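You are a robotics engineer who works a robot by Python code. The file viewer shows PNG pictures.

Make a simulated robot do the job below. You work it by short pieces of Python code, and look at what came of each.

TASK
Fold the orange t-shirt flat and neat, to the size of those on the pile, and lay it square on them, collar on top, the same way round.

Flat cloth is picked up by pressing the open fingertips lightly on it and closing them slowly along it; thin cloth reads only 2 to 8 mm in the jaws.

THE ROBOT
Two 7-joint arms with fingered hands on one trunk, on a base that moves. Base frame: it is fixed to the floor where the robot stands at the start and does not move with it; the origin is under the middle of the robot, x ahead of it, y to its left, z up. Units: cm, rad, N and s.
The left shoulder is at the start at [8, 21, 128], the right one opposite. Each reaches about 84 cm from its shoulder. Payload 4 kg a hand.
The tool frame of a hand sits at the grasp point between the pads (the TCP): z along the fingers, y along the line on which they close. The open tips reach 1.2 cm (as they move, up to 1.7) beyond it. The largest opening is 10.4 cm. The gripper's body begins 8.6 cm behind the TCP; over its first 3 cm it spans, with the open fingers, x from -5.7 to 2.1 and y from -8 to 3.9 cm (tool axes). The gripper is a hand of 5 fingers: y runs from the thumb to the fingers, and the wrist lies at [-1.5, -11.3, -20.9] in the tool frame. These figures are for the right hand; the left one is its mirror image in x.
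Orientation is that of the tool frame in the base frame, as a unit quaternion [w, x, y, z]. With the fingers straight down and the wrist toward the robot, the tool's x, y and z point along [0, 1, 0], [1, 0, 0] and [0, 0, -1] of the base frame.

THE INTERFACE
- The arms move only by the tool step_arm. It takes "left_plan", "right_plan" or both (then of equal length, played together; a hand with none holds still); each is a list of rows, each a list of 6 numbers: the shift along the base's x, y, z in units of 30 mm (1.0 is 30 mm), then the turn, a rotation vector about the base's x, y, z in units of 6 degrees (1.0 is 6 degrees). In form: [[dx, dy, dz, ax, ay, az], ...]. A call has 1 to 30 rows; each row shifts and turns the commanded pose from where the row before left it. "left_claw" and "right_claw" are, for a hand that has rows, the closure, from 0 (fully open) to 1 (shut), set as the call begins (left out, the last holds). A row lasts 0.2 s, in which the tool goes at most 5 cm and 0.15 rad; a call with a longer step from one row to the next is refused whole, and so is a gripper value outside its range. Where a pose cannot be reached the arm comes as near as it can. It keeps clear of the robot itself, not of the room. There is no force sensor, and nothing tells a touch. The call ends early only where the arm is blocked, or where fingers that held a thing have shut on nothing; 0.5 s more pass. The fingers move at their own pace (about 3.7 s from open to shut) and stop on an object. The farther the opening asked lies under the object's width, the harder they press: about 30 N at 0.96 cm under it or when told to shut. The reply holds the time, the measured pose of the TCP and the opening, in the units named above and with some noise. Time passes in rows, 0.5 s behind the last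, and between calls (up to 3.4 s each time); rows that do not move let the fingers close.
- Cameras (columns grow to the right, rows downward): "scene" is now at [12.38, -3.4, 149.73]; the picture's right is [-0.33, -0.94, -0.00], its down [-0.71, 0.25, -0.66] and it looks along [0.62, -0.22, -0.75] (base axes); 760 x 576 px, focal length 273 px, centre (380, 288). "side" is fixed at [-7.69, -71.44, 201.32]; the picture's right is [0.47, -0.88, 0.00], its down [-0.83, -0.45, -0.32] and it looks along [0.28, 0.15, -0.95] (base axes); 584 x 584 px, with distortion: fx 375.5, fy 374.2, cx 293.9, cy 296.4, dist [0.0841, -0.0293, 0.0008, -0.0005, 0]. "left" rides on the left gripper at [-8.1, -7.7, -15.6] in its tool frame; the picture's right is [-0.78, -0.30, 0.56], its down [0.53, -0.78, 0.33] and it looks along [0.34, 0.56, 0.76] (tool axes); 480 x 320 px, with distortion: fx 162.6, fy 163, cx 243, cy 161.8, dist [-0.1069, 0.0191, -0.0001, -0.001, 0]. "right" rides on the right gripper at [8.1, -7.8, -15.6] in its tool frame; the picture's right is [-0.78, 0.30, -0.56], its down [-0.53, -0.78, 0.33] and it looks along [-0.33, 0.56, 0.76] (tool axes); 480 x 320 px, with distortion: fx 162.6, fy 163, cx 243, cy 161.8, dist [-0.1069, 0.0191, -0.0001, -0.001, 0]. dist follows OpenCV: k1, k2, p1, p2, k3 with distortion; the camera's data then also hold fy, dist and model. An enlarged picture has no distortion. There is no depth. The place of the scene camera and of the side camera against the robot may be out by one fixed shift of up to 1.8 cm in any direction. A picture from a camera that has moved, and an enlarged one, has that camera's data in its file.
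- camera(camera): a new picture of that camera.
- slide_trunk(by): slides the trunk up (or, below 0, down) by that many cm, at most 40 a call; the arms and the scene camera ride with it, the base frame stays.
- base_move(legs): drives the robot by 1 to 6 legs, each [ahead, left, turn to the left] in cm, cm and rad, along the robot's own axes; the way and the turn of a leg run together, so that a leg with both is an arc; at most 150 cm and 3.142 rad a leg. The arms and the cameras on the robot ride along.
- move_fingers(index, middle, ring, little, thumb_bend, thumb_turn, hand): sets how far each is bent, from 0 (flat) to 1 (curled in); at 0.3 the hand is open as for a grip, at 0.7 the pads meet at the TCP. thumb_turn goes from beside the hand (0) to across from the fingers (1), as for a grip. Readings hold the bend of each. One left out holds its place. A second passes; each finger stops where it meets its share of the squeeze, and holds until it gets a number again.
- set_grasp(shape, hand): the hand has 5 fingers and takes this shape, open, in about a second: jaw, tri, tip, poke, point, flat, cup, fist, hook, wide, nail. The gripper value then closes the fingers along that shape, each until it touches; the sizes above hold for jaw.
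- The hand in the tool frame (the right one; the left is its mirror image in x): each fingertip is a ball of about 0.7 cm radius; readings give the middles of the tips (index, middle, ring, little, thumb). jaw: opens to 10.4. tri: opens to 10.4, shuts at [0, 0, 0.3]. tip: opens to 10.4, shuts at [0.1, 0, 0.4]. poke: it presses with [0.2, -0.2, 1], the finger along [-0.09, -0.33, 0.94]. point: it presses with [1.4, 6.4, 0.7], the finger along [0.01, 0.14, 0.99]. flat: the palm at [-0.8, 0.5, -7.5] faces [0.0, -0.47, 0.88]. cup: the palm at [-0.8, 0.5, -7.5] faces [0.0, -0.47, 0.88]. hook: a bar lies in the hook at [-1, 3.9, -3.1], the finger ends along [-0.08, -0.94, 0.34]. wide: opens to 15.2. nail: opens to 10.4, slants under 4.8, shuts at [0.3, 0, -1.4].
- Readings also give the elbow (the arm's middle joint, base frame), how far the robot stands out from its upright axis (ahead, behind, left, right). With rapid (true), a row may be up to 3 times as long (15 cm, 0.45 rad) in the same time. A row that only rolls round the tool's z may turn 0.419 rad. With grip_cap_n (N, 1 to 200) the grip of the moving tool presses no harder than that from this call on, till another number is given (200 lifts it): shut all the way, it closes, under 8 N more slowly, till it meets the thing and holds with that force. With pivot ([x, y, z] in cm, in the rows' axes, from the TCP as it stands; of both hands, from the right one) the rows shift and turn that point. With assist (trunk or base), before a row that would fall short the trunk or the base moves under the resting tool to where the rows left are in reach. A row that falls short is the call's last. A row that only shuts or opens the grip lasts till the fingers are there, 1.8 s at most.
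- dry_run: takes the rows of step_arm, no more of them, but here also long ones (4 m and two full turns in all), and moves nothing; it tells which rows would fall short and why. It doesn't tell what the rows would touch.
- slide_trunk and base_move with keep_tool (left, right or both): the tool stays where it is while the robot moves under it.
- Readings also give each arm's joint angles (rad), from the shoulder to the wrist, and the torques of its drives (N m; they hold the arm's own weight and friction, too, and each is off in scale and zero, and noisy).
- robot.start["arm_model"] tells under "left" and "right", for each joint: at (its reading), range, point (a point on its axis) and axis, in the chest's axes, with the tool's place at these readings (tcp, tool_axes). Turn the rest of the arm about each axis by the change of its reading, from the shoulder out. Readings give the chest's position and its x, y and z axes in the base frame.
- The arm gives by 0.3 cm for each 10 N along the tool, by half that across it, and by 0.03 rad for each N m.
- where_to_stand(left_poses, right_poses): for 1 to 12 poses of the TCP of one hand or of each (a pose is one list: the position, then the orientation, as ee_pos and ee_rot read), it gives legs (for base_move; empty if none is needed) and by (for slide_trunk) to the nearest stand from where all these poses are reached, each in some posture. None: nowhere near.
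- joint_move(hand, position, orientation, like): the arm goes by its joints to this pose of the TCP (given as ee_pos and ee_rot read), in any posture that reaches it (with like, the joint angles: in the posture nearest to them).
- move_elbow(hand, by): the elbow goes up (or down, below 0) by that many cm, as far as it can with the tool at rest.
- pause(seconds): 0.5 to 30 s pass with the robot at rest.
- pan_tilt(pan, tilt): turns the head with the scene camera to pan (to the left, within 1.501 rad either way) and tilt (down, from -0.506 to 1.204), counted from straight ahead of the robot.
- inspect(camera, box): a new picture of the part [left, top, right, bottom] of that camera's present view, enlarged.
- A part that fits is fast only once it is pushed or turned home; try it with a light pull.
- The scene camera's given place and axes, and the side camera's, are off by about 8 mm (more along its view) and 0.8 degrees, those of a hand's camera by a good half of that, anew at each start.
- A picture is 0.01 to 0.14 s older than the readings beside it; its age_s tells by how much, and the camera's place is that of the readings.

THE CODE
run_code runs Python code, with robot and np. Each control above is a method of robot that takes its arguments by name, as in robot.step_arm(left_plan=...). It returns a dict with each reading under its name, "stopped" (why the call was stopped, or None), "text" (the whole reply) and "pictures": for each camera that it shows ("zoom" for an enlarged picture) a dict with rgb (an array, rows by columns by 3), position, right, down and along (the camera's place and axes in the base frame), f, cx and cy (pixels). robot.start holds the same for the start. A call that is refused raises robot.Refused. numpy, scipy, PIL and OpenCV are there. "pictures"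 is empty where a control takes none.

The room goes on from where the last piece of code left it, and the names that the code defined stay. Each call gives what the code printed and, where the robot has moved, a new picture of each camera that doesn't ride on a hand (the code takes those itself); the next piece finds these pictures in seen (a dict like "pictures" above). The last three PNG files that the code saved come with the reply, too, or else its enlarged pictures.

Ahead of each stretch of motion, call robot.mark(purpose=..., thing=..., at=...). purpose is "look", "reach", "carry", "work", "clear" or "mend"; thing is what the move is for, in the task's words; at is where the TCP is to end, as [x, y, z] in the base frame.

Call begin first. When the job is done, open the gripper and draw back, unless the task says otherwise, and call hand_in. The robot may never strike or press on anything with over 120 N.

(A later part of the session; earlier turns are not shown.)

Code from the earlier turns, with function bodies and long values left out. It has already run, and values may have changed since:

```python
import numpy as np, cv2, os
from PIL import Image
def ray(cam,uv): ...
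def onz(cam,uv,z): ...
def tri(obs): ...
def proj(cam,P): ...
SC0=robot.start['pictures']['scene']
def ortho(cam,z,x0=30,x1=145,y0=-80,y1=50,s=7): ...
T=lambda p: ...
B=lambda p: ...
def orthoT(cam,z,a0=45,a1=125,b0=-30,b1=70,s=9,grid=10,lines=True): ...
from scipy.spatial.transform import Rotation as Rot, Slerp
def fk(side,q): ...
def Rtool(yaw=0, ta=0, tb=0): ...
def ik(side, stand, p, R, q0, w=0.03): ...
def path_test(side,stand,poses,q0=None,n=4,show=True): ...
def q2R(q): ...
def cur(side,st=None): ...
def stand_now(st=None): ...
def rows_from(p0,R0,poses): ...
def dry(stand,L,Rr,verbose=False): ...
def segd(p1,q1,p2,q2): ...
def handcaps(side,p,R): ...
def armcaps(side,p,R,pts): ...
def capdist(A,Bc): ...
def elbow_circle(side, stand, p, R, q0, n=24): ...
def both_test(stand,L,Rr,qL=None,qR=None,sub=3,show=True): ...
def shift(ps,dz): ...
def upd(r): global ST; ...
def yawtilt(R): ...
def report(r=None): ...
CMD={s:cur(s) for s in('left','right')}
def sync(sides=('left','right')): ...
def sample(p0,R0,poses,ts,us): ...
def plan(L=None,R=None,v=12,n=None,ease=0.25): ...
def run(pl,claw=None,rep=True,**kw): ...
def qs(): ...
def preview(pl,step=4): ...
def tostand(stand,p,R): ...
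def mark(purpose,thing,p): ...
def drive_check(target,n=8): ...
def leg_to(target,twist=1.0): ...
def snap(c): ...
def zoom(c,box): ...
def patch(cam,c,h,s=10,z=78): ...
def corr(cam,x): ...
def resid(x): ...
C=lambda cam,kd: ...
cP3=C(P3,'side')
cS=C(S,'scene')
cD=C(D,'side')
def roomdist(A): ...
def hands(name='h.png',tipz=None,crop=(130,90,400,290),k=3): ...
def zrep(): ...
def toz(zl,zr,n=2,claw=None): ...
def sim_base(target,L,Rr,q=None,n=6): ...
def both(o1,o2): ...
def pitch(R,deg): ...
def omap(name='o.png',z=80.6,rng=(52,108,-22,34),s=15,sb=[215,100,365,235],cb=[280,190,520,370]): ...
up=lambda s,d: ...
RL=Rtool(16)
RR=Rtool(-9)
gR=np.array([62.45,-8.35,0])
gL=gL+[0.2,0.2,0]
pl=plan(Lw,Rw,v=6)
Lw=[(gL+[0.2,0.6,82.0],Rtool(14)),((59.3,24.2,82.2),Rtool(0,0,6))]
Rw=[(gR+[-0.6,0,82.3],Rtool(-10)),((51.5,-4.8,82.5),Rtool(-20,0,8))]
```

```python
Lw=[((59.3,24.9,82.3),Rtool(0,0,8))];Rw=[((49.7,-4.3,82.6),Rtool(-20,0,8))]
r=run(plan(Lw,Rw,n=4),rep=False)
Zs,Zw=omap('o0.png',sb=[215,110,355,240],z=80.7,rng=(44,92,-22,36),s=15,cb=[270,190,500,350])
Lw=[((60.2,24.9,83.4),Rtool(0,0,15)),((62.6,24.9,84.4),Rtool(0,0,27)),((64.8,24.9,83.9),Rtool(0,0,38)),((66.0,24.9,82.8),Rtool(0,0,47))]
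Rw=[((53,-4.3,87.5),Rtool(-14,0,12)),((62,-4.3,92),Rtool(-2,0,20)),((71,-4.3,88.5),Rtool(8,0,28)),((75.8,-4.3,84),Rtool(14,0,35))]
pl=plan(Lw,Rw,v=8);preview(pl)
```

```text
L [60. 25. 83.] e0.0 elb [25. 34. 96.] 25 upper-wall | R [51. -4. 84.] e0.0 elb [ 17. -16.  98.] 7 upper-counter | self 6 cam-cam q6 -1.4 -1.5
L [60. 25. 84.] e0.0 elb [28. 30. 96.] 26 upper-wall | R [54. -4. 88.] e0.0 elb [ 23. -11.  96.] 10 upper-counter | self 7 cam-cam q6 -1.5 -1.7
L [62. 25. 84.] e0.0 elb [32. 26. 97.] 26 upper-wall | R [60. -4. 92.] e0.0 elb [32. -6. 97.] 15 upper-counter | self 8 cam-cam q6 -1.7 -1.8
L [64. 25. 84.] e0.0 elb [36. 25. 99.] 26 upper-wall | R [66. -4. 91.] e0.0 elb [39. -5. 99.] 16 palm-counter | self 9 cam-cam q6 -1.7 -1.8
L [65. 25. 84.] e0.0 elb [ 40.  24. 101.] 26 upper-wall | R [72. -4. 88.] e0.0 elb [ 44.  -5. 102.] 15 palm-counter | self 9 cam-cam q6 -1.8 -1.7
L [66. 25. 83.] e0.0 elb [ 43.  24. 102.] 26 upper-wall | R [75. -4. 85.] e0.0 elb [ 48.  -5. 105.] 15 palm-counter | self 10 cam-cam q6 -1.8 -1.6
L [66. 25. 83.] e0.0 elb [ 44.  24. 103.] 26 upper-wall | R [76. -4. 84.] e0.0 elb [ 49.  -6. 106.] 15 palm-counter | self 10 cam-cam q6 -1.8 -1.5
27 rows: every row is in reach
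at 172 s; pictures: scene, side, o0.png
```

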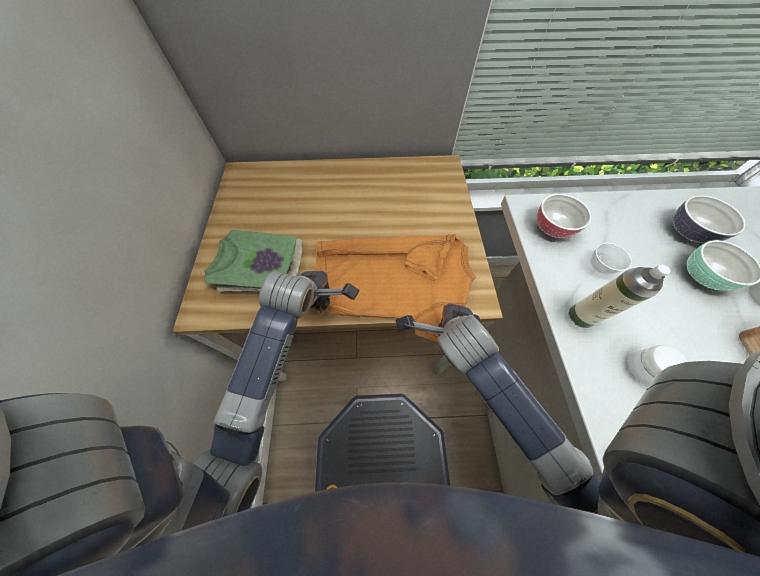

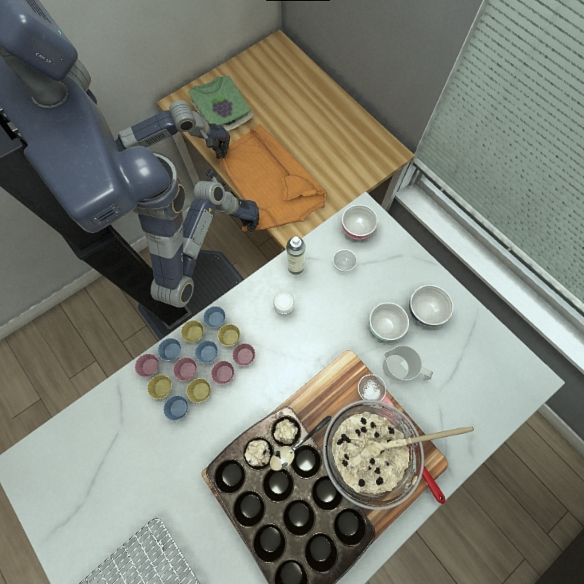

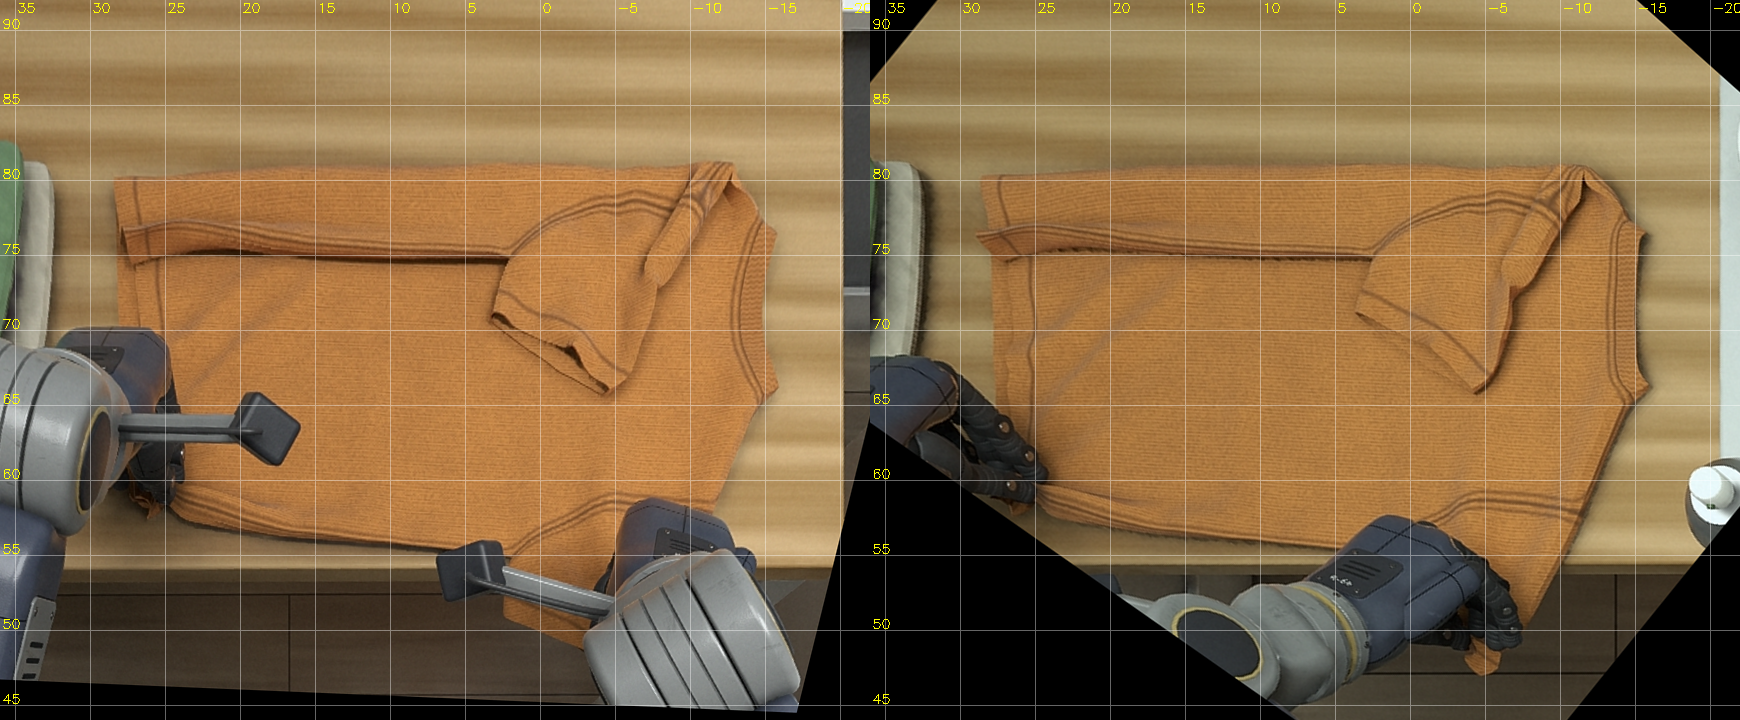

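```python
Lw[-1]=((65.8,24.9,82.8),Rtool(0,0,47));Rw[-1]=((75.4,-4.3,84),Rtool(14,0,35))
mark('work','fold the near side of the orange t-shirt',Rw[-1][0])
r=run(plan(Lw,Rw,v=8))
Zs,Zw=omap(sb=[215,110,355,240],z=80.8,rng=(52,88,-22,36),s=15,cb=[270,190,500,350])
H9=hands(crop=(100,60,420,320),k=3)
Image.fromarray(Zw['rgb']).save('z.png')
```

```text
left [65.76 24.76 82.91] yaw/tilt -0.3 46.7 gap 0.0 elbow [ 43.  23. 103.] q [-0.49  0.73  0.7   1.01 -0.46 -1.78 -0.09] room 26 upper-wall
right [75.38 -4.28 83.97] yaw/tilt 16.8 34.7 gap 0.0 elbow [ 48.  -5. 105.] q [-0.15  0.87  0.36  0.74 -0.13 -1.56 -0.29] room 15 palm-counter
stand [ 19.1  11.7   0.2 126. ] self 10 cam-cam t 177.9
at 178 s; pictures: scene, side, o.png, h.png, z.png
```

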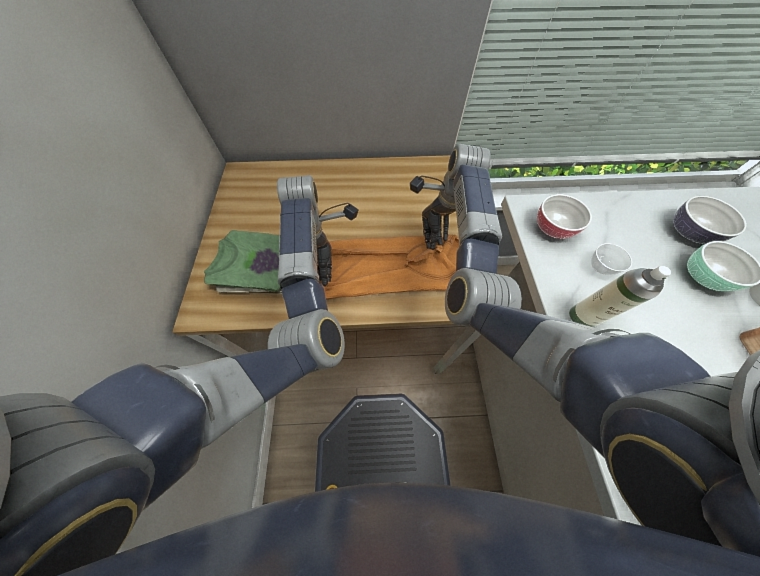

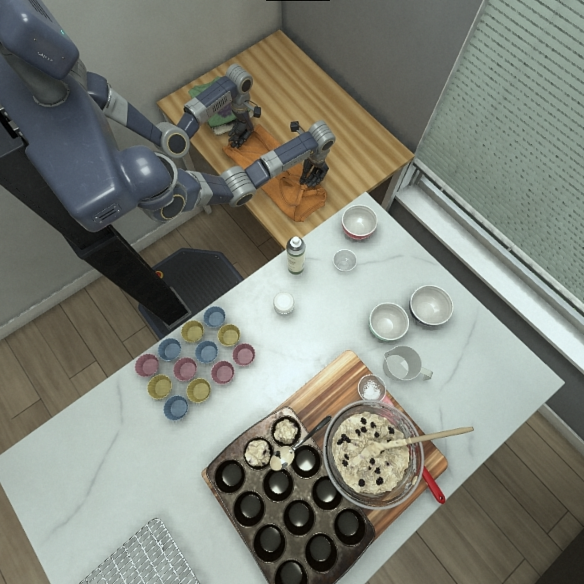

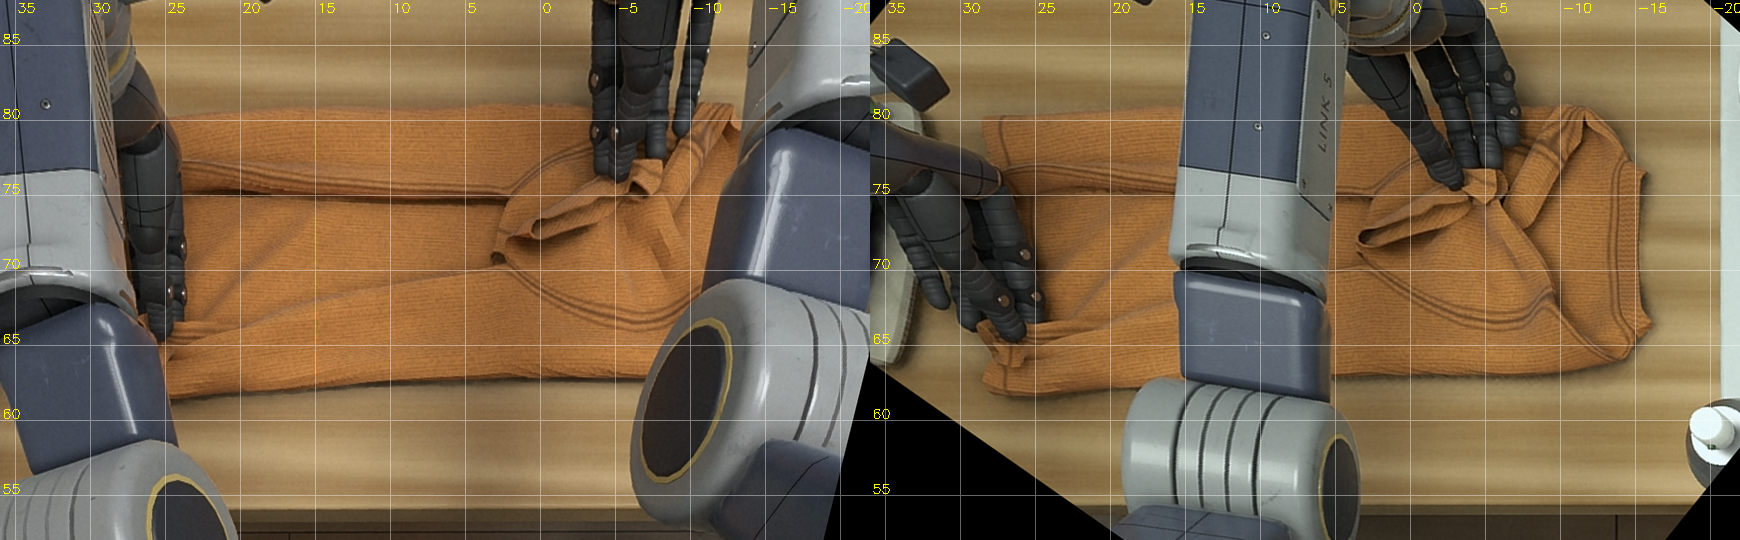

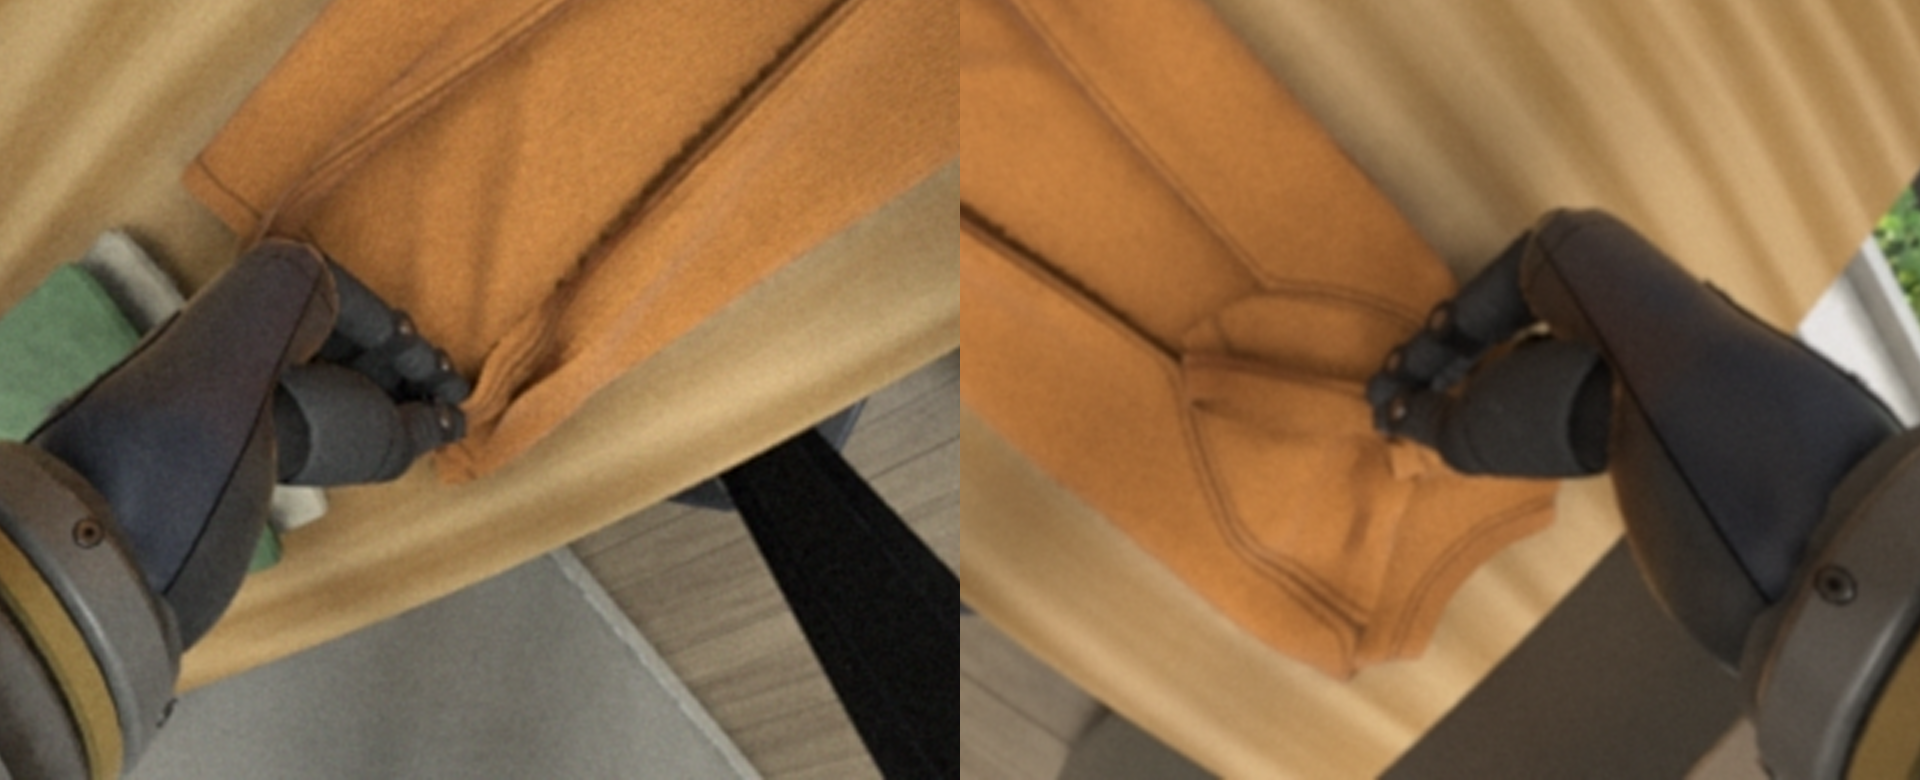

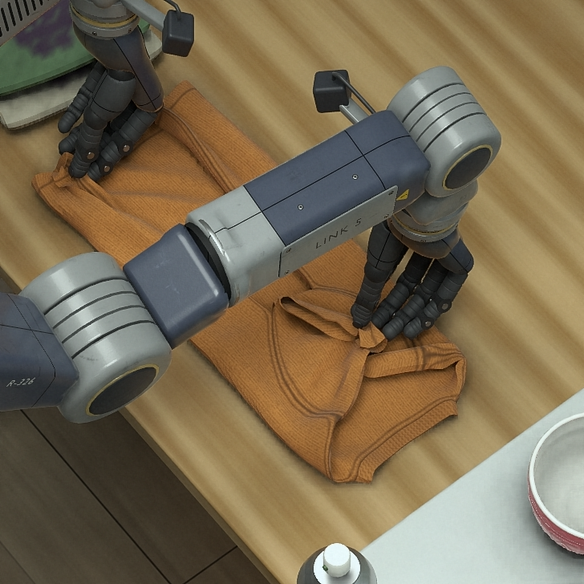

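```python
r=run(plan([((68.7,24.9,82.6),Rtool(0,0,47))],[((75.8,-4.3,83.3),Rtool(14,0,35))],n=5),rep=False)
Zs,Zw=omap('o0.png',sb=[215,110,355,240],z=80.8,rng=(52,88,-22,36),s=15,cb=[270,190,500,350])
mark('clear','near side of the orange t-shirt',(79,-4,88))
pl=plan([((69.3,24.9,83.0),Rtool(0,0,42)),((71.3,24.9,82.8),Rtool(0,0,12)),((73.3,24.9,83.2),Rtool(0,0,0)),((74,25,87),Rtool(0))],
        [((76.4,-4.3,83.6),Rtool(14,0,31)),((78.3,-4.3,83.3),Rtool(14,0,8)),((80.3,-4.3,83.6),Rtool(14,0,0)),((80.5,-4,87.5),Rtool(14))],v=8)
for s in pl: pl[s]=[CMD[s]]*3+pl[s]
r=run(pl,claw=0.82)
Zs,Zw=omap(sb=[215,110,355,240],z=80.8,rng=(52,88,-22,36),s=15,cb=[270,190,500,350])
Image.fromarray(Zw['rgb']).save('z.png')
```

```text
left [73.99 24.86 87.16] yaw/tilt -0.1 0.1 gap 2.05 elbow [34. 25. 98.] q [-0.71  0.41  0.71  1.55 -0.25 -1.21 -0.04] room 26 upper-wall
right [80.48 -3.95 87.48] yaw/tilt 13.8 0.2 gap 1.85 elbow [ 41.  -4. 100.] q [-0.28  0.57  0.4   1.27  0.01 -1.19 -0.38] room 16 palm-counter
stand [ 19.1  11.7   0.2 126.1] self 9 cam-cam t 185.3
at 185 s; pictures: scene, side, o0.png, o.png, z.png
```

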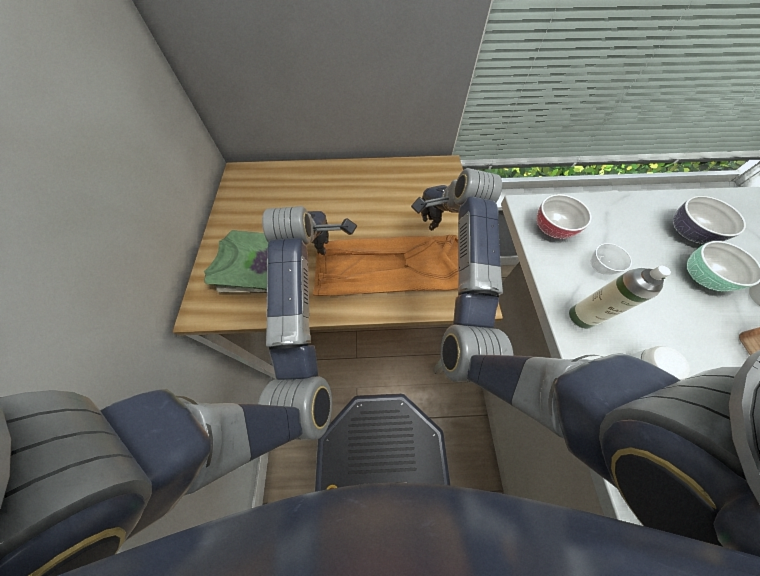

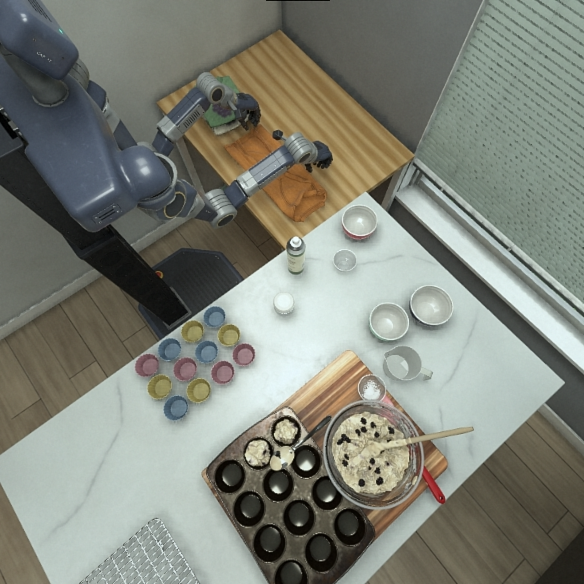

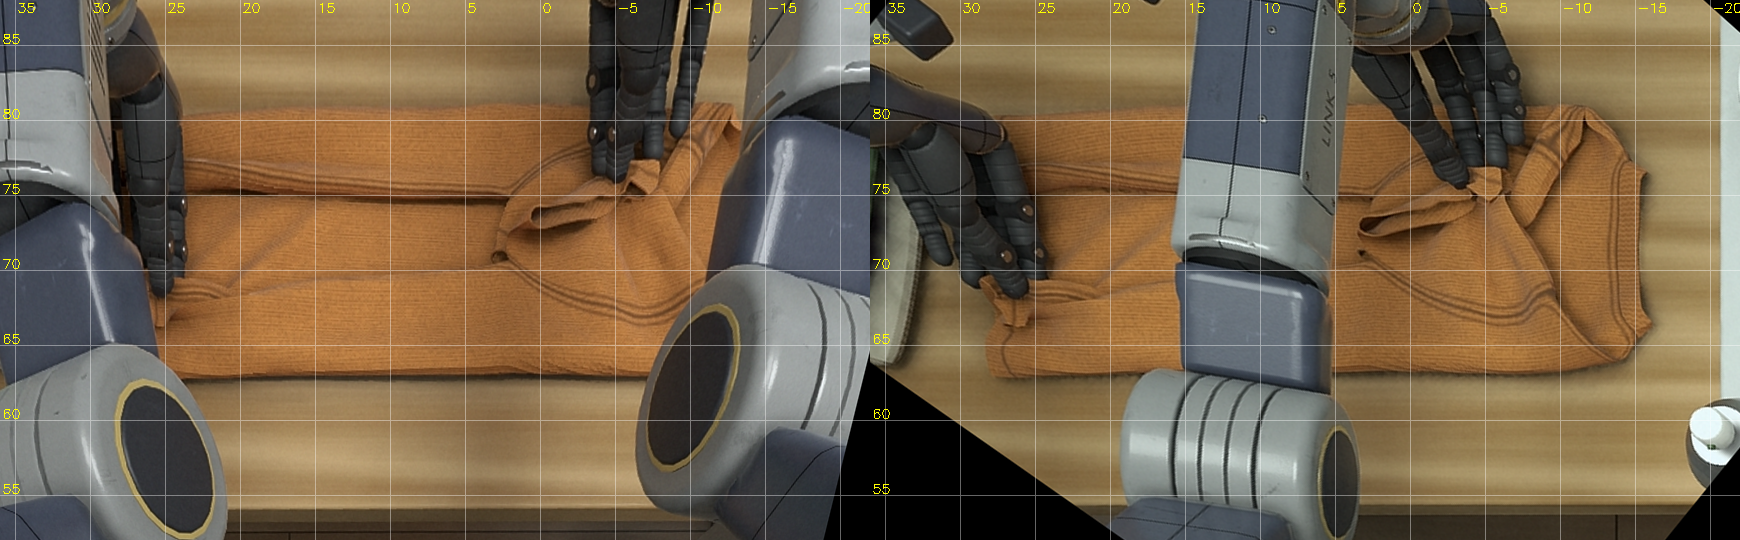

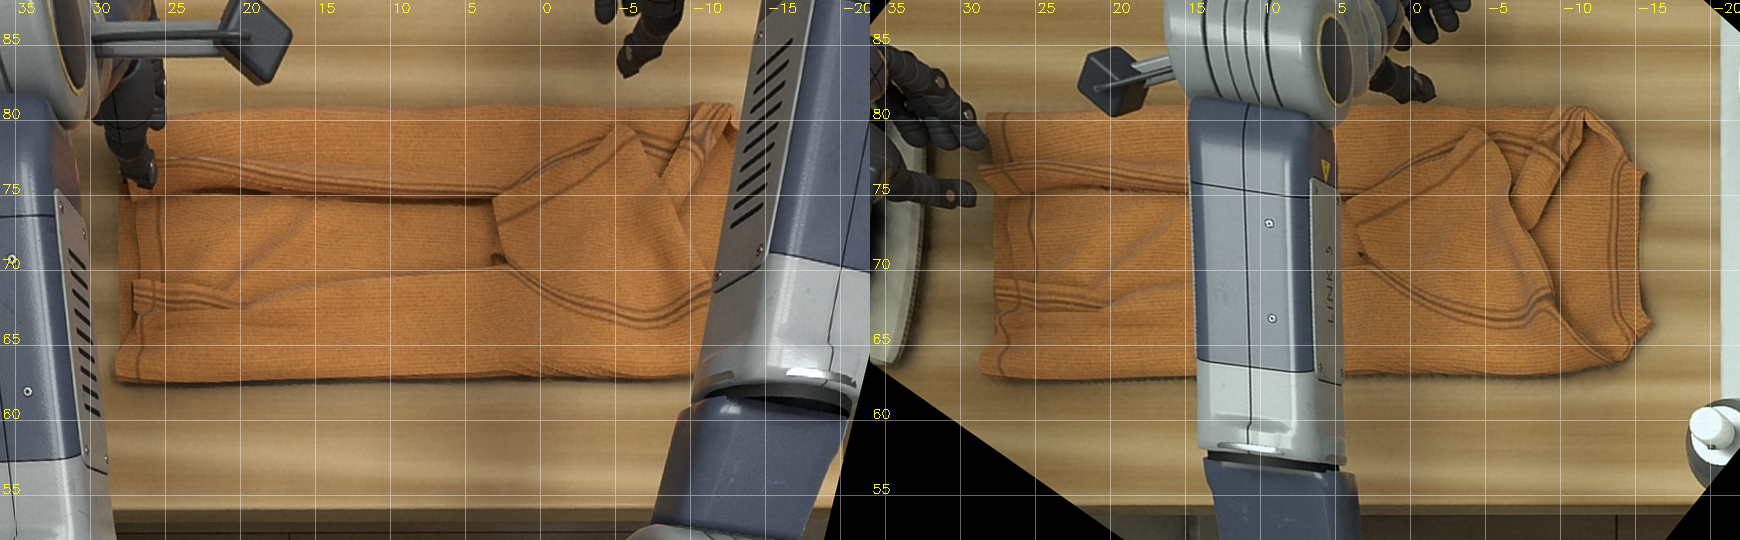

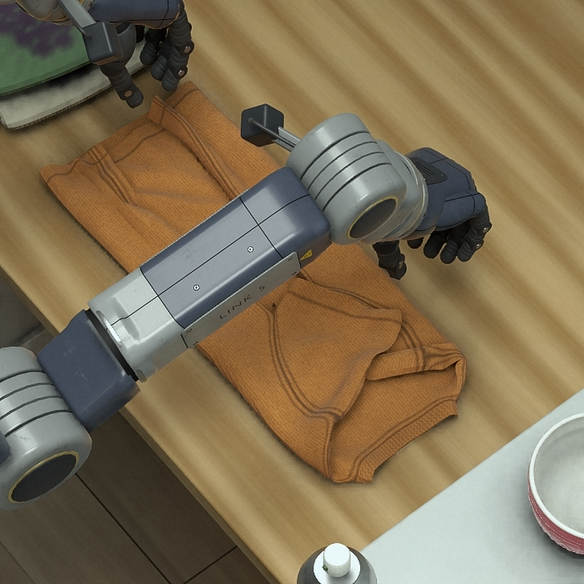

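```python
Zp=C(zoom('side',[175,60,275,160]),'side');Zq=C(zoom('scene',[165,195,335,345]),'scene')
Image.fromarray(np.hstack([orthoT(c,84,58,90,26,66,18,5) for c in(cP3,Zq)])).save('p.png')
cSC0=C(SC0,'scene');print('wall foot',T(onz(cSC0,[(245,485),(222,560)],0)).round(1))
# wall corner line (vertical) seen from two cameras
for cam,uv in((cS,(100,5)),(cS,(141,95)),(cD,(303,10))):
    d=T(ray(cam,uv)[0]);p=T(cam['position']);print([ (a,round(p[1]+d[1]*(a-p[0])/d[0],1)) for a in(118,119,120,121)])
def seq(stand,yl,yr,q=None,tl=30):
    Lw=[((64,24,95),Rtool(yl)),((65,26,81.2),Rtool(yl)),((65,38,92),Rtool(yl)),((65,50,85.5),Rtool(yl)),((65,30,95),Rtool(yl)),((65,12,81.2),Rtool(yl)),((65,18,95),Rtool(yl,-8)),((65,32,101),Rtool(yl,-15)),((65,45,95),Rtool(yl,-24)),((65,51,87),Rtool(yl,-tl)),((65,55,87),Rtool(yl))]
    Rw=[((85,50,84),Rtool(yr-15)),((78.5,26,81.2),Rtool(yr)),((78.5,38,92),Rtool(yr)),((78.5,50,85.5),Rtool(yr)),((79,30,95),Rtool(yr)),((79.3,13,81.2),Rtool(yr)),((79.3,18,95),Rtool(yr,-8)),((79.3,32,101),Rtool(yr,-15)),((79.3,45,95),Rtool(yr,-24)),((79.3,50,87),Rtool(yr,-tl)),((79.3,55,87),Rtool(yr))]
    print('==',stand,yl,yr);q=q or qs()
    q=both_test(stand,[tostand_inv(stand,*CMD['left'])]+Lw,[tostand_inv(stand,*CMD['right'])]+Rw,*q);print(np.round(q,2))
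def tostand_inv(stand,p,R):
    sn=stand_now();M=Rot.from_euler('z',stand[2]-sn[2],degrees=True).as_matrix()
    return (M@(np.array(p,float)-[sn[0],sn[1],sn[3]])+[stand[0],stand[1],stand[3]],M@R)
seq((31,24,35,128),45,100)
seq((30,22,45,130),55,110)
```

```text
wall foot [[24.4 63.1  0. ]
 [ 0.6 62.7  0. ]]
[(118, np.float64(64.6)), (119, np.float64(65.1)), (120, np.float64(65.7)), (121, np.float64(66.3))]
[(118, np.float64(63.4)), (119, np.float64(64.0)), (120, np.float64(64.6)), (121, np.float64(65.2))]
[(118, np.float64(63.5)), (119, np.float64(64.8)), (120, np.float64(66.2)), (121, np.float64(67.5))]
== (31, 24, 35, 128) 45 100
L [69. 66. 89.] e0.0 elb [ 36.  43. 100.] -9 fing-wall | R [90. 46. 89.] e0.0 elb [ 58.  23. 102.] 13 fing-wall | self 9 cam-cam q6 -1.2 -1.2
L [64. 24. 95.] e0.0 elb [ 34.  33. 102.] 13 upper-wall | R [85. 50. 84.] e0.0 elb [ 60.  23. 103.] 7 fing-wall | self -9 wrist-upper q6 -1.8 -1.2
L [65. 26. 81.] e0.0 elb [ 32.  37. 100.] 13 upper-wall | R [78. 26. 81.] e0.0 elb [52. 14. 98.] 31 fing-wall | self -5 cam-fore q6 -1.5 -1.7
L [65. 38. 92.] e0.0 elb [31. 40. 99.] 13 upper-wall | R [78. 38. 92.] e0.0 elb [ 56.  19. 100.] 19 fing-wall | self -2 cam-fore q6 -1.7 -1.8
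L [65. 50. 86.] e0.0 elb [27. 43. 98.] 7 fing-wall | R [78. 50. 86.] e0.0 elb [ 57.  22. 101.] 7 fing-wall | self 1 cam-cam q6 -1.3 -1.4
L [65. 30. 95.] e0.0 elb [ 33.  35. 101.] 13 upper-wall | R [79. 30. 95.] e0.0 elb [58. 14. 99.] 27 fing-wall | self -1 cam-fore q6 -1.8 -2.0
L [65. 12. 81.] e0.0 elb [ 36.  27. 107.] 13 upper-wall | R [79. 13. 81.] e0.0 elb [54. 11. 98.] 24 wrist-counter | self -7 fore-upper q6 -1.4 -1.9
L [65. 18. 95.] e0.0 elb [ 34.  31. 104.] 13 upper-wall | R [79. 18. 95.] e0.0 elb [ 59.   1. 101.] 23 upper-counter | self -3 wrist-upper q6 -1.8 -2.0
L [ 65.  32. 101.] e0.0 elb [ 35.  35. 102.] 13 upper-wall | R [ 79.  32. 101.] e0.0 elb [ 69.   7. 106.] 24 fing-wall | self 2 cam-cam q6 -1.9 -1.9
L [65. 45. 95.] e0.0 elb [33. 40. 99.] 10 wrist-wall | R [79. 45. 95.] e0.0 elb [ 72.  17. 110.] 10 fing-wall | self 2 cam-cam q6 -1.7 -1.7
L [65. 51. 87.] e0.0 elb [31. 42. 99.] 2 wrist-wall | R [79. 50. 87.] e0.0 elb [ 71.  23. 111.] 5 fing-wall | self 2 cam-cam q6 -1.5 -1.4
L [65. 55. 87.] e0.0 elb [28. 43. 98.] 2 fing-wall | R [79. 55. 87.] e0.0 elb [ 69.  18. 106.] 2 fing-wall | self 2 cam-cam q6 -1.3 -1.1
[[-1.13  0.18  0.68  1.69 -0.48 -1.3   0.61]
 [ 0.22  0.78 -0.82  0.99  0.99 -1.1  -0.81]]
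== (30, 22, 45, 130) 55 110
L [60. 70. 91.] e0.0 elb [ 32.  42. 102.] -13 fing-wall | R [85. 54. 91.] e0.0 elb [ 57.  26. 104.] 5 fing-wall | self 9 cam-cam q6 -1.2 -1.2
L [64. 24. 95.] e0.0 elb [ 32.  30. 105.] 16 upper-wall | R [85. 50. 84.] e0.0 elb [ 61.  25. 105.] 7 fing-wall | self -7 palm-upper q6 -1.8 -1.3
L [65. 26. 81.] e0.0 elb [ 31.  32. 104.] 16 upper-wall | R [78. 26. 81.] e0.0 elb [ 54.  16. 100.] 31 fing-wall | self -8 wrist-fore q6 -1.4 -1.8
L [65. 38. 92.] e0.0 elb [ 30.  36. 102.] 16 upper-wall | R [78. 38. 92.] e0.0 elb [ 57.  20. 102.] 19 fing-wall | self -4 cam-fore q6 -1.6 -1.9
L [65. 50. 86.] e0.0 elb [ 28.  39. 101.] 7 fing-wall | R [78. 50. 86.] e0.0 elb [ 59.  24. 103.] 7 fing-wall | self 1 cam-fore q6 -1.3 -1.5
L [65. 30. 95.] e0.0 elb [ 32.  32. 104.] 16 upper-wall | R [79. 30. 95.] e0.0 elb [ 59.  12. 101.] 27 fing-wall | self -2 cam-fore q6 -1.7 -2.0
L [65. 12. 81.] e0.4 elb [ 37.  24. 113.] 16 upper-wall | R [79. 13. 81.] e0.0 elb [ 55.  10. 101.] 24 wrist-counter | self -6 fore-upper q6 -1.3 -1.9
L [65. 18. 95.] e0.0 elb [ 33.  28. 107.] 16 upper-wall | R [79. 18. 95.] e0.0 elb [ 59.   1. 104.] 24 upper-counter | self -4 wrist-upper q6 -1.7 -2.0
L [ 65.  32. 101.] e0.0 elb [ 34.  32. 105.] 16 upper-wall | R [ 79.  32. 101.] e0.0 elb [ 70.   6. 108.] 24 fing-wall | self 1 cam-cam q6 -1.8 -1.9
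L [65. 45. 95.] e0.0 elb [ 33.  37. 103.] 10 fing-wall | R [79. 45. 95.] e0.0 elb [ 74.  17. 112.] 10 fing-wall | self 1 cam-cam q6 -1.6 -1.6
L [65. 51. 87.] e0.0 elb [ 32.  39. 102.] 3 wrist-wall | R [79. 50. 87.] e0.0 elb [ 72.  24. 113.] 5 fing-wall | self 1 cam-cam q6 -1.4 -1.4
L [65. 55. 87.] e0.0 elb [ 29.  39. 101.] 2 fing-wall | R [79. 55. 87.] e0.0 elb [ 70.  19. 108.] 2 fing-wall | self 1 cam-cam q6 -1.2 -1.1
[[-1.08  0.36  0.55  1.41 -0.62 -1.23  0.75]
 [ 0.42  0.79 -0.88  0.92  1.13 -1.13 -1.03]]
at 185 s; pictures: p.png
```

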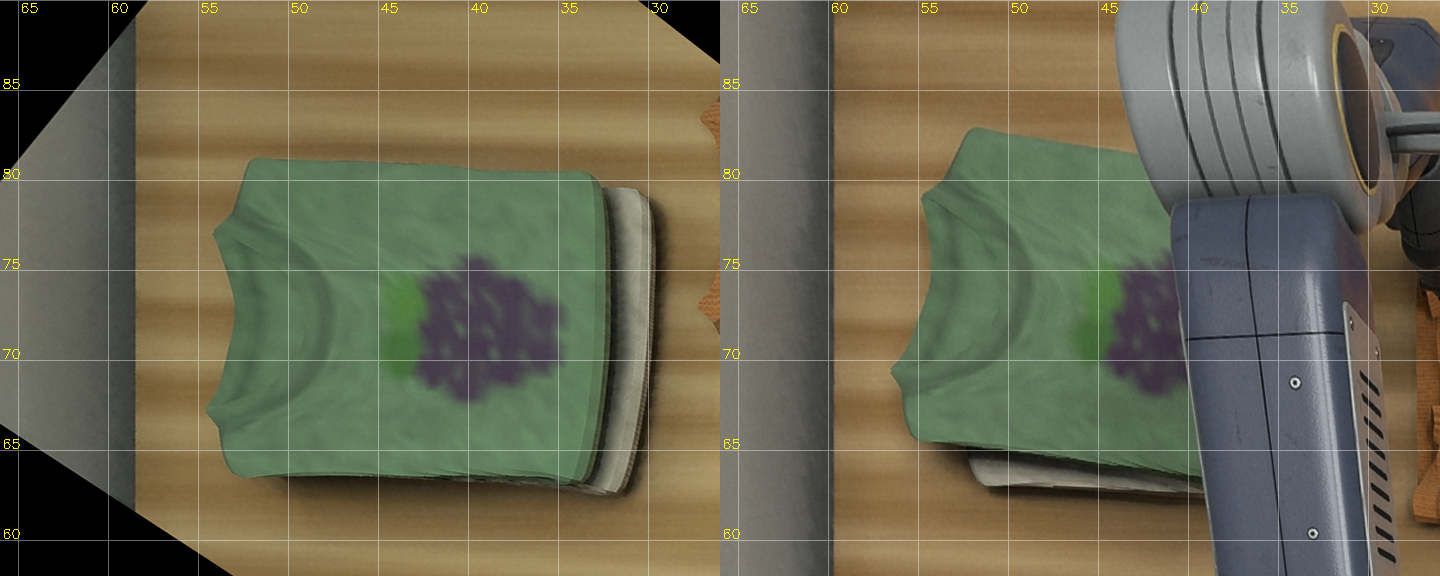

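```python
def seqposes(yl,yr,tl=30):
    Lw=[((62,30,92),Rtool(yl-20)),((65,26,81.2),Rtool(yl)),((65,38,92),Rtool(yl)),((65,50,85.5),Rtool(yl)),((65,30,92),Rtool(yl)),((65,12,81.2),Rtool(yl)),((65,18,94),Rtool(yl,-8)),((65,32,100),Rtool(yl,-15)),((65,45,95),Rtool(yl,-24)),((65,51,87),Rtool(yl,-tl))]
    Rw=[((84,50,84),Rtool(yr-10)),((78.5,26,81.2),Rtool(yr)),((78.5,38,92),Rtool(yr)),((78.5,50,85.5),Rtool(yr)),((79,30,92),Rtool(yr)),((79.3,13,81.2),Rtool(yr)),((79.3,18,94),Rtool(yr,-8)),((79.3,32,100),Rtool(yr,-15)),((79.3,45,95),Rtool(yr,-24)),((79.3,50,87),Rtool(yr,-tl))]
    return Lw,Rw
def score(stand,yl,yr,qR0,qL0):
    Lw,Rw=seqposes(yl,yr);qL,qR=qL0.copy(),qR0.copy();worst=[];es=0;arm=99;room=99
    for (pl_,Rl),(pr,Rr_) in zip(Lw,Rw):
        qL,el,ptl=ik('left',stand,pl_,Rl,qL);qR,er,ptr=ik('right',stand,pr,Rr_,qR)
        A=armcaps('left',np.array(pl_,float),Rl,ptl);Cc=armcaps('right',np.array(pr,float),Rr_,ptr)
        worst.append(min(capdist(A,Cc[:2]),capdist(A[:2],Cc)));es=max(es,el,er);room=min(room,roomdist(A[:2])[0],roomdist(Cc[:2])[0])
        arm=min(arm,qL[3],qR[3])
    return min(worst),round(es,1),round(room),round(arm,2)
qR0=np.array([0.6,1.1,-1.5,1.2,1.0,-0.9,0.]);qL0=np.array([-1.0,0.2,0.7,1.6,-0.3,-1.2,0.3])
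for st in[(31,24,35,128),(31,24,35,135),(30,20,30,132),(32,22,45,132),(28,18,35,128),(32,18,40,130)]:
    for yl,yr in[(30,95),(45,105)]:
        s=score(st,yl,yr,qR0,qL0);print(st,yl,yr,'%.1f %s-%s'%s[0],s[1:])
```

```text
(31, 24, 35, 128) 30 95 3.9 wrist-upper (np.float64(0.0), 1, np.float64(0.73))
(31, 24, 35, 128) 45 105 2.5 wrist-upper (np.float64(0.0), 4, np.float64(0.49))
(31, 24, 35, 135) 30 95 5.8 cam-fore (np.float64(0.0), 1, np.float64(0.37))
(31, 24, 35, 135) 45 105 5.7 cam-fore (np.float64(0.6), 4, np.float64(0.08))
(30, 20, 30, 132) 30 95 1.6 cam-fore (np.float64(0.5), 1, np.float64(0.08))
(30, 20, 30, 132) 45 105 0.9 cam-fore (np.float64(1.6), 4, np.float64(0.08))
(32, 22, 45, 132) 30 95 7.1 wrist-upper (np.float64(0.0), 1, np.float64(0.62))
(32, 22, 45, 132) 45 105 6.9 wrist-upper (np.float64(0.0), 4, np.float64(0.35))
(28, 18, 35, 128) 30 95 5.4 cam-fore (np.float64(0.2), 1, np.float64(0.08))
(28, 18, 35, 128) 45 105 1.2 cam-fore (np.float64(1.3), 4, np.float64(0.08))
(32, 18, 40, 130) 30 95 7.0 wrist-upper (np.float64(0.0), 1, np.float64(0.55))
(32, 18, 40, 130) 45 105 5.6 wrist-upper (np.float64(0.0), 4, np.float64(0.37))
at 185 s; pictures: none, as the robot has not moved
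```

```python
S4=(32,21,42,131)
Lw,Rw=seqposes(42,102,24)
q=both_test(S4,Lw,Rw,qL0,qR0);print(np.round(q,2))
# posture to drive in: hands where they are wanted at the new stand, seen from the present one
for nm,p,R in(('L',(62,31,94),Rtool(25)),('R',(84,42,94),Rtool(85))):
    pp,RR_=tostand(S4,p,R);print(nm,pp.round(1),yawtilt(RR_))
```

```text
L [62. 30. 92.] e0.0 elb [ 26.  39. 101.] 17 upper-wall | R [84. 50. 84.] e0.0 elb [ 75.  12. 112.] 7 fing-wall | self 8 cam-upper q6 -1.4 -0.8
L [65. 26. 81.] e0.0 elb [ 30.  35. 102.] 17 upper-wall | R [78. 26. 81.] e0.0 elb [ 64.  -7. 110.] 20 upper-can | self 2 cam-cam q6 -1.3 -0.9
L [65. 38. 92.] e0.0 elb [ 28.  37. 102.] 17 upper-wall | R [78. 38. 92.] e0.0 elb [ 73.  -1. 113.] 19 fing-wall | self 2 cam-cam q6 -1.5 -1.0
L [65. 50. 86.] e0.0 elb [ 26.  40. 101.] 7 fing-wall | R [78. 50. 86.] e0.0 elb [ 75.  11. 112.] 7 fing-wall | self 2 cam-cam q6 -1.2 -0.8
L [65. 30. 92.] e0.0 elb [ 30.  35. 102.] 17 upper-wall | R [79. 30. 92.] e0.0 elb [ 69.  -7. 114.] 22 upper-bowl | self 3 cam-cam q6 -1.6 -1.0
L [65. 12. 81.] e0.0 elb [ 35.  26. 108.] 17 upper-wall | R [79. 13. 81.] e0.0 elb [ 63. -14. 117.] 16 upper-can | self 3 cam-cam q6 -1.3 -0.9
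L [65. 18. 94.] e0.0 elb [ 32.  30. 105.] 17 upper-wall | R [79. 18. 94.] e0.0 elb [ 69. -14. 127.] 24 upper-can | self 3 cam-cam q6 -1.6 -0.9
L [ 65.  32. 100.] e0.0 elb [ 32.  34. 103.] 17 upper-wall | R [ 79.  32. 100.] e0.0 elb [ 79.  -2. 131.] 24 fing-wall | self 3 cam-cam q6 -1.7 -1.0
L [65. 45. 95.] e0.0 elb [ 31.  38. 102.] 9 wrist-wall | R [79. 45. 95.] e0.0 elb [ 81.  15. 128.] 10 fing-wall | self 3 cam-cam q6 -1.6 -1.1
L [65. 51. 87.] e0.0 elb [ 30.  39. 102.] 3 wrist-wall | R [79. 50. 87.] e0.0 elb [ 79.  22. 123.] 5 fing-wall | self 3 cam-cam q6 -1.3 -1.0
[[-0.98  0.29  0.75  1.52 -0.01 -1.31  0.31]
 [ 0.28  1.27 -1.87  0.83  1.75 -0.98 -0.53]]
L [48.1 -0.8 89.1] (np.float64(-16.8), np.float64(0.0))
R [71.9 -7.2 89.1] (np.float64(43.2), np.float64(0.0))
at 185 s; pictures: none, as the robot has not moved
```

```python
sn=stand_now();s1=(sn[0],sn[1],sn[2],131)
Lm=((63,29,92),Rtool(20));Rm=((84,10,92),Rtool(60))
q=both_test(s1,[(CMD['left'][0]+[0,0,5],CMD['left'][1]),Lm],[(CMD['right'][0]+[0,0,5],CMD['right'][1]),Rm],*qs(),sub=6)
qL,qR=q
for t in np.linspace(0,1,9)[1:]:
    s=tuple(np.array(s1)+(np.array(S4)-np.array(s1))*t)
    qL,qR=both_test(s,[Lm],[Rm],qL,qR)
print(qL.round(2),qR.round(2))
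for q_,pts in elbow_circle('right',S4,np.array(Rm[0],float),Rm[1],qR): print(q_.round(2),pts[3].round(),'%.0f %s-%s'%roomdist(armcaps('right',np.array(Rm[0],float),Rm[1],pts)))
```

```text
L [74. 25. 92.] e0.0 elb [ 34.  25. 103.] 26 upper-wall | R [80. -4. 92.] e0.0 elb [ 41.  -4. 105.] 17 fing-counter | self 9 cam-cam q6 -1.2 -1.2
L [63. 29. 92.] e0.0 elb [ 25.  33. 101.] 25 upper-wall | R [84. 10. 92.] e0.0 elb [ 50.  -3. 112.] 21 upper-can | self 13 cam-cam q6 -1.4 -1.2
L [63. 29. 92.] e0.0 elb [ 25.  34. 101.] 24 upper-wall | R [84. 10. 92.] e0.0 elb [ 50.  -1. 109.] 22 upper-can | self 12 cam-fore q6 -1.4 -1.3
L [63. 29. 92.] e0.0 elb [ 26.  35. 101.] 22 upper-wall | R [84. 10. 92.] e0.0 elb [ 50.   1. 107.] 24 upper-can | self 10 cam-fore q6 -1.4 -1.4
L [63. 29. 92.] e0.0 elb [ 26.  36. 101.] 21 upper-wall | R [84. 10. 92.] e0.0 elb [ 51.   3. 105.] 25 upper-can | self 9 cam-fore q6 -1.4 -1.5
L [63. 29. 92.] e0.0 elb [ 26.  37. 101.] 20 upper-wall | R [84. 10. 92.] e0.0 elb [ 52.   5. 104.] 26 wrist-bowl | self 8 cam-fore q6 -1.4 -1.6
L [63. 29. 92.] e0.0 elb [ 26.  37. 101.] 19 upper-wall | R [84. 10. 92.] e0.0 elb [ 52.   7. 103.] 26 wrist-bowl | self 6 cam-fore q6 -1.4 -1.6
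L [63. 29. 92.] e0.0 elb [ 27.  38. 101.] 18 upper-wall | R [84. 10. 92.] e0.0 elb [ 53.   9. 102.] 26 wrist-bowl | self 4 cam-upper q6 -1.4 -1.7
L [63. 29. 92.] e0.0 elb [ 27.  38. 101.] 17 upper-wall | R [84. 10. 92.] e0.0 elb [ 54.  11. 102.] 26 wrist-bowl | self 1 cam-upper q6 -1.4 -1.8
L [63. 29. 92.] e0.0 elb [ 27.  39. 101.] 17 upper-wall | R [84. 10. 92.] e0.0 elb [ 56.  13. 101.] 26 wrist-bowl | self -2 cam-upper q6 -1.4 -1.8
[-1.43  0.22  0.23  1.69 -0.5  -1.44  0.76] [ 0.42  0.2   0.79  1.76  0.52 -1.83 -1.37]
[ 1.19  0.15 -0.08  1.76  0.66 -1.75 -1.25] [ 54.  10. 101.] 26 wrist-bowl
[ 0.99  0.15  0.14  1.76  0.63 -1.77 -1.27] [ 54.  10. 101.] 26 wrist-bowl
[ 0.8   0.16  0.36  1.76  0.6  -1.79 -1.3 ] [ 55.  11. 101.] 26 wrist-bowl
[ 0.61  0.17  0.57  1.76  0.57 -1.81 -1.33] [ 55.  12. 101.] 26 wrist-bowl
[ 0.42  0.2   0.79  1.76  0.52 -1.83 -1.37] [ 56.  13. 101.] 26 wrist-bowl
[ 0.25  0.25  1.01  1.76  0.46 -1.86 -1.42] [ 57.  15. 102.] 26 wrist-bowl
[ 0.13  0.32  1.19  1.76  0.37 -1.89 -1.5 ] [ 58.  17. 102.] 26 wrist-bowl
[ 0.05  0.39  1.33  1.76  0.28 -1.91 -1.58] [ 59.  19. 103.] 26 wrist-bowl
[ 0.02  0.46  1.42  1.76  0.19 -1.93 -1.65] [ 60.  21. 104.] 26 wrist-bowl
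at 185 s; pictures: none, as the robot has not moved
```

```python
def swivel(side,stand,p,R,q,dz):
    q=q.copy();Rc=Rot.from_euler('z',stand[2],degrees=True).as_matrix();c=np.array([stand[0],stand[1],stand[3]])
    z0=fk(side,q)[2][3][2]
    for it in range(200):
        pp,RR,pts=fk(side,q);J=[];g=[]
        for i in range(7):
            d=q.copy();d[i]+=1e-4;p2,R2,pt2=fk(side,d);J.append(np.r_[p2-pp,Rot.from_matrix(R2@RR.T).as_rotvec()]/1e-4);g.append((pt2[3][2]-pts[3][2])/1e-4)
        n=np.linalg.svd(np.array(J).T)[2][-1];gz=np.array(g)@n
        if it==0:print('  gradient %.2f'%abs(gz))
        q,_,P=ik(side,stand,p,R,q+n*np.sign(gz*dz)*0.04)
        if abs(fk(side,q)[2][3][2]-z0)>=abs(dz):break
    return q,P
for Rm in[((84,10,92),Rtool(60)),((84,14,92),Rtool(75)),((82,16,92),Rtool(90))]:
    qL,qR=both_test(s1,[(CMD['left'][0]+[0,0,5],CMD['left'][1]),Lm],[(CMD['right'][0]+[0,0,5],CMD['right'][1]),Rm],*qs(),sub=8,show=False)
    print(Rm[0],qR.round(2),ik('right',s1,Rm[0],Rm[1],qR)[2][3].round())
    qR,P=swivel('right',s1,np.array(Rm[0],float),Rm[1],qR,6);print('  up:',qR.round(2),P[3].round())
    for t in np.linspace(0,1,9)[1:]:
        s=tuple(np.array(s1)+(np.array(S4)-np.array(s1))*t)
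        qL,qR=both_test(s,[Lm],[Rm],qL,qR,show=t in(0.5,1))
    print('  end',qR.round(2))
```

```text
(84, 10, 92) [-0.25  0.96  0.3   0.58  0.32 -1.18 -1.09] [ 50.  -3. 112.]
  gradient 1.68
  up: [-0.45  1.15  1.31  0.58 -0.48 -1.16 -1.37] [ 51.   5. 118.]
L [63. 29. 92.] e0.0 elb [ 26.  37. 101.] 20 upper-wall | R [84. 10. 92.] e0.0 elb [ 56.  18. 113.] 26 wrist-bowl | self -3 wrist-upper q6 -1.4 -1.6
L [63. 29. 92.] e0.0 elb [ 27.  39. 101.] 17 upper-wall | R [84. 10. 92.] e0.0 elb [ 66.  26. 109.] 26 wrist-bowl | self -0 wrist-upper q6 -1.4 -1.9
  end [ 0.01  0.74  1.66  1.76 -0.15 -1.94 -1.95]
(84, 14, 92) [-0.23  1.19  0.3   0.14  0.37 -1.11 -1.35] [ 53.  -2. 118.]
  gradient 0.78
  up: [-0.26  1.3   2.22  0.14 -1.49 -1.05 -1.46] [ 55.   0. 124.]
L [63. 29. 92.] e0.0 elb [ 26.  37. 101.] 20 upper-wall | R [84. 14. 92.] e0.0 elb [ 65.  17. 133.] 30 wrist-counter | self 13 cam-cam q6 -1.4 -1.2
L [63. 29. 92.] e0.0 elb [ 27.  39. 101.] 17 upper-wall | R [84. 14. 92.] e0.0 elb [ 78.  26. 131.] 30 wrist-counter | self 11 wrist-upper q6 -1.4 -1.5
  end [ 0.24  1.52  2.24  1.7  -1.09 -1.49 -2.71]
(82, 16, 92) [-0.25  1.22  0.27  0.08  0.41 -1.2  -1.56] [ 54.  -2. 119.]
  gradient 0.58
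  up: [-0.26  1.3   2.51  0.08 -1.8  -1.15 -1.62] [ 55.  -0. 125.]
L [63. 29. 92.] e0.0 elb [ 26.  37. 101.] 20 upper-wall | R [82. 16. 92.] e0.0 elb [ 66.  15. 135.] 32 wrist-bowl | self 13 cam-cam q6 -1.4 -1.2
L [63. 29. 92.] e0.0 elb [ 27.  39. 101.] 17 upper-wall | R [82. 16. 92.] e0.0 elb [ 78.  24. 135.] 32 wrist-bowl | self 12 wrist-upper q6 -1.4 -1.4
  end [ 0.31  1.66  2.41  1.68 -1.37 -1.35 -2.9 ]
at 185 s; pictures: none, as the robot has not moved
```

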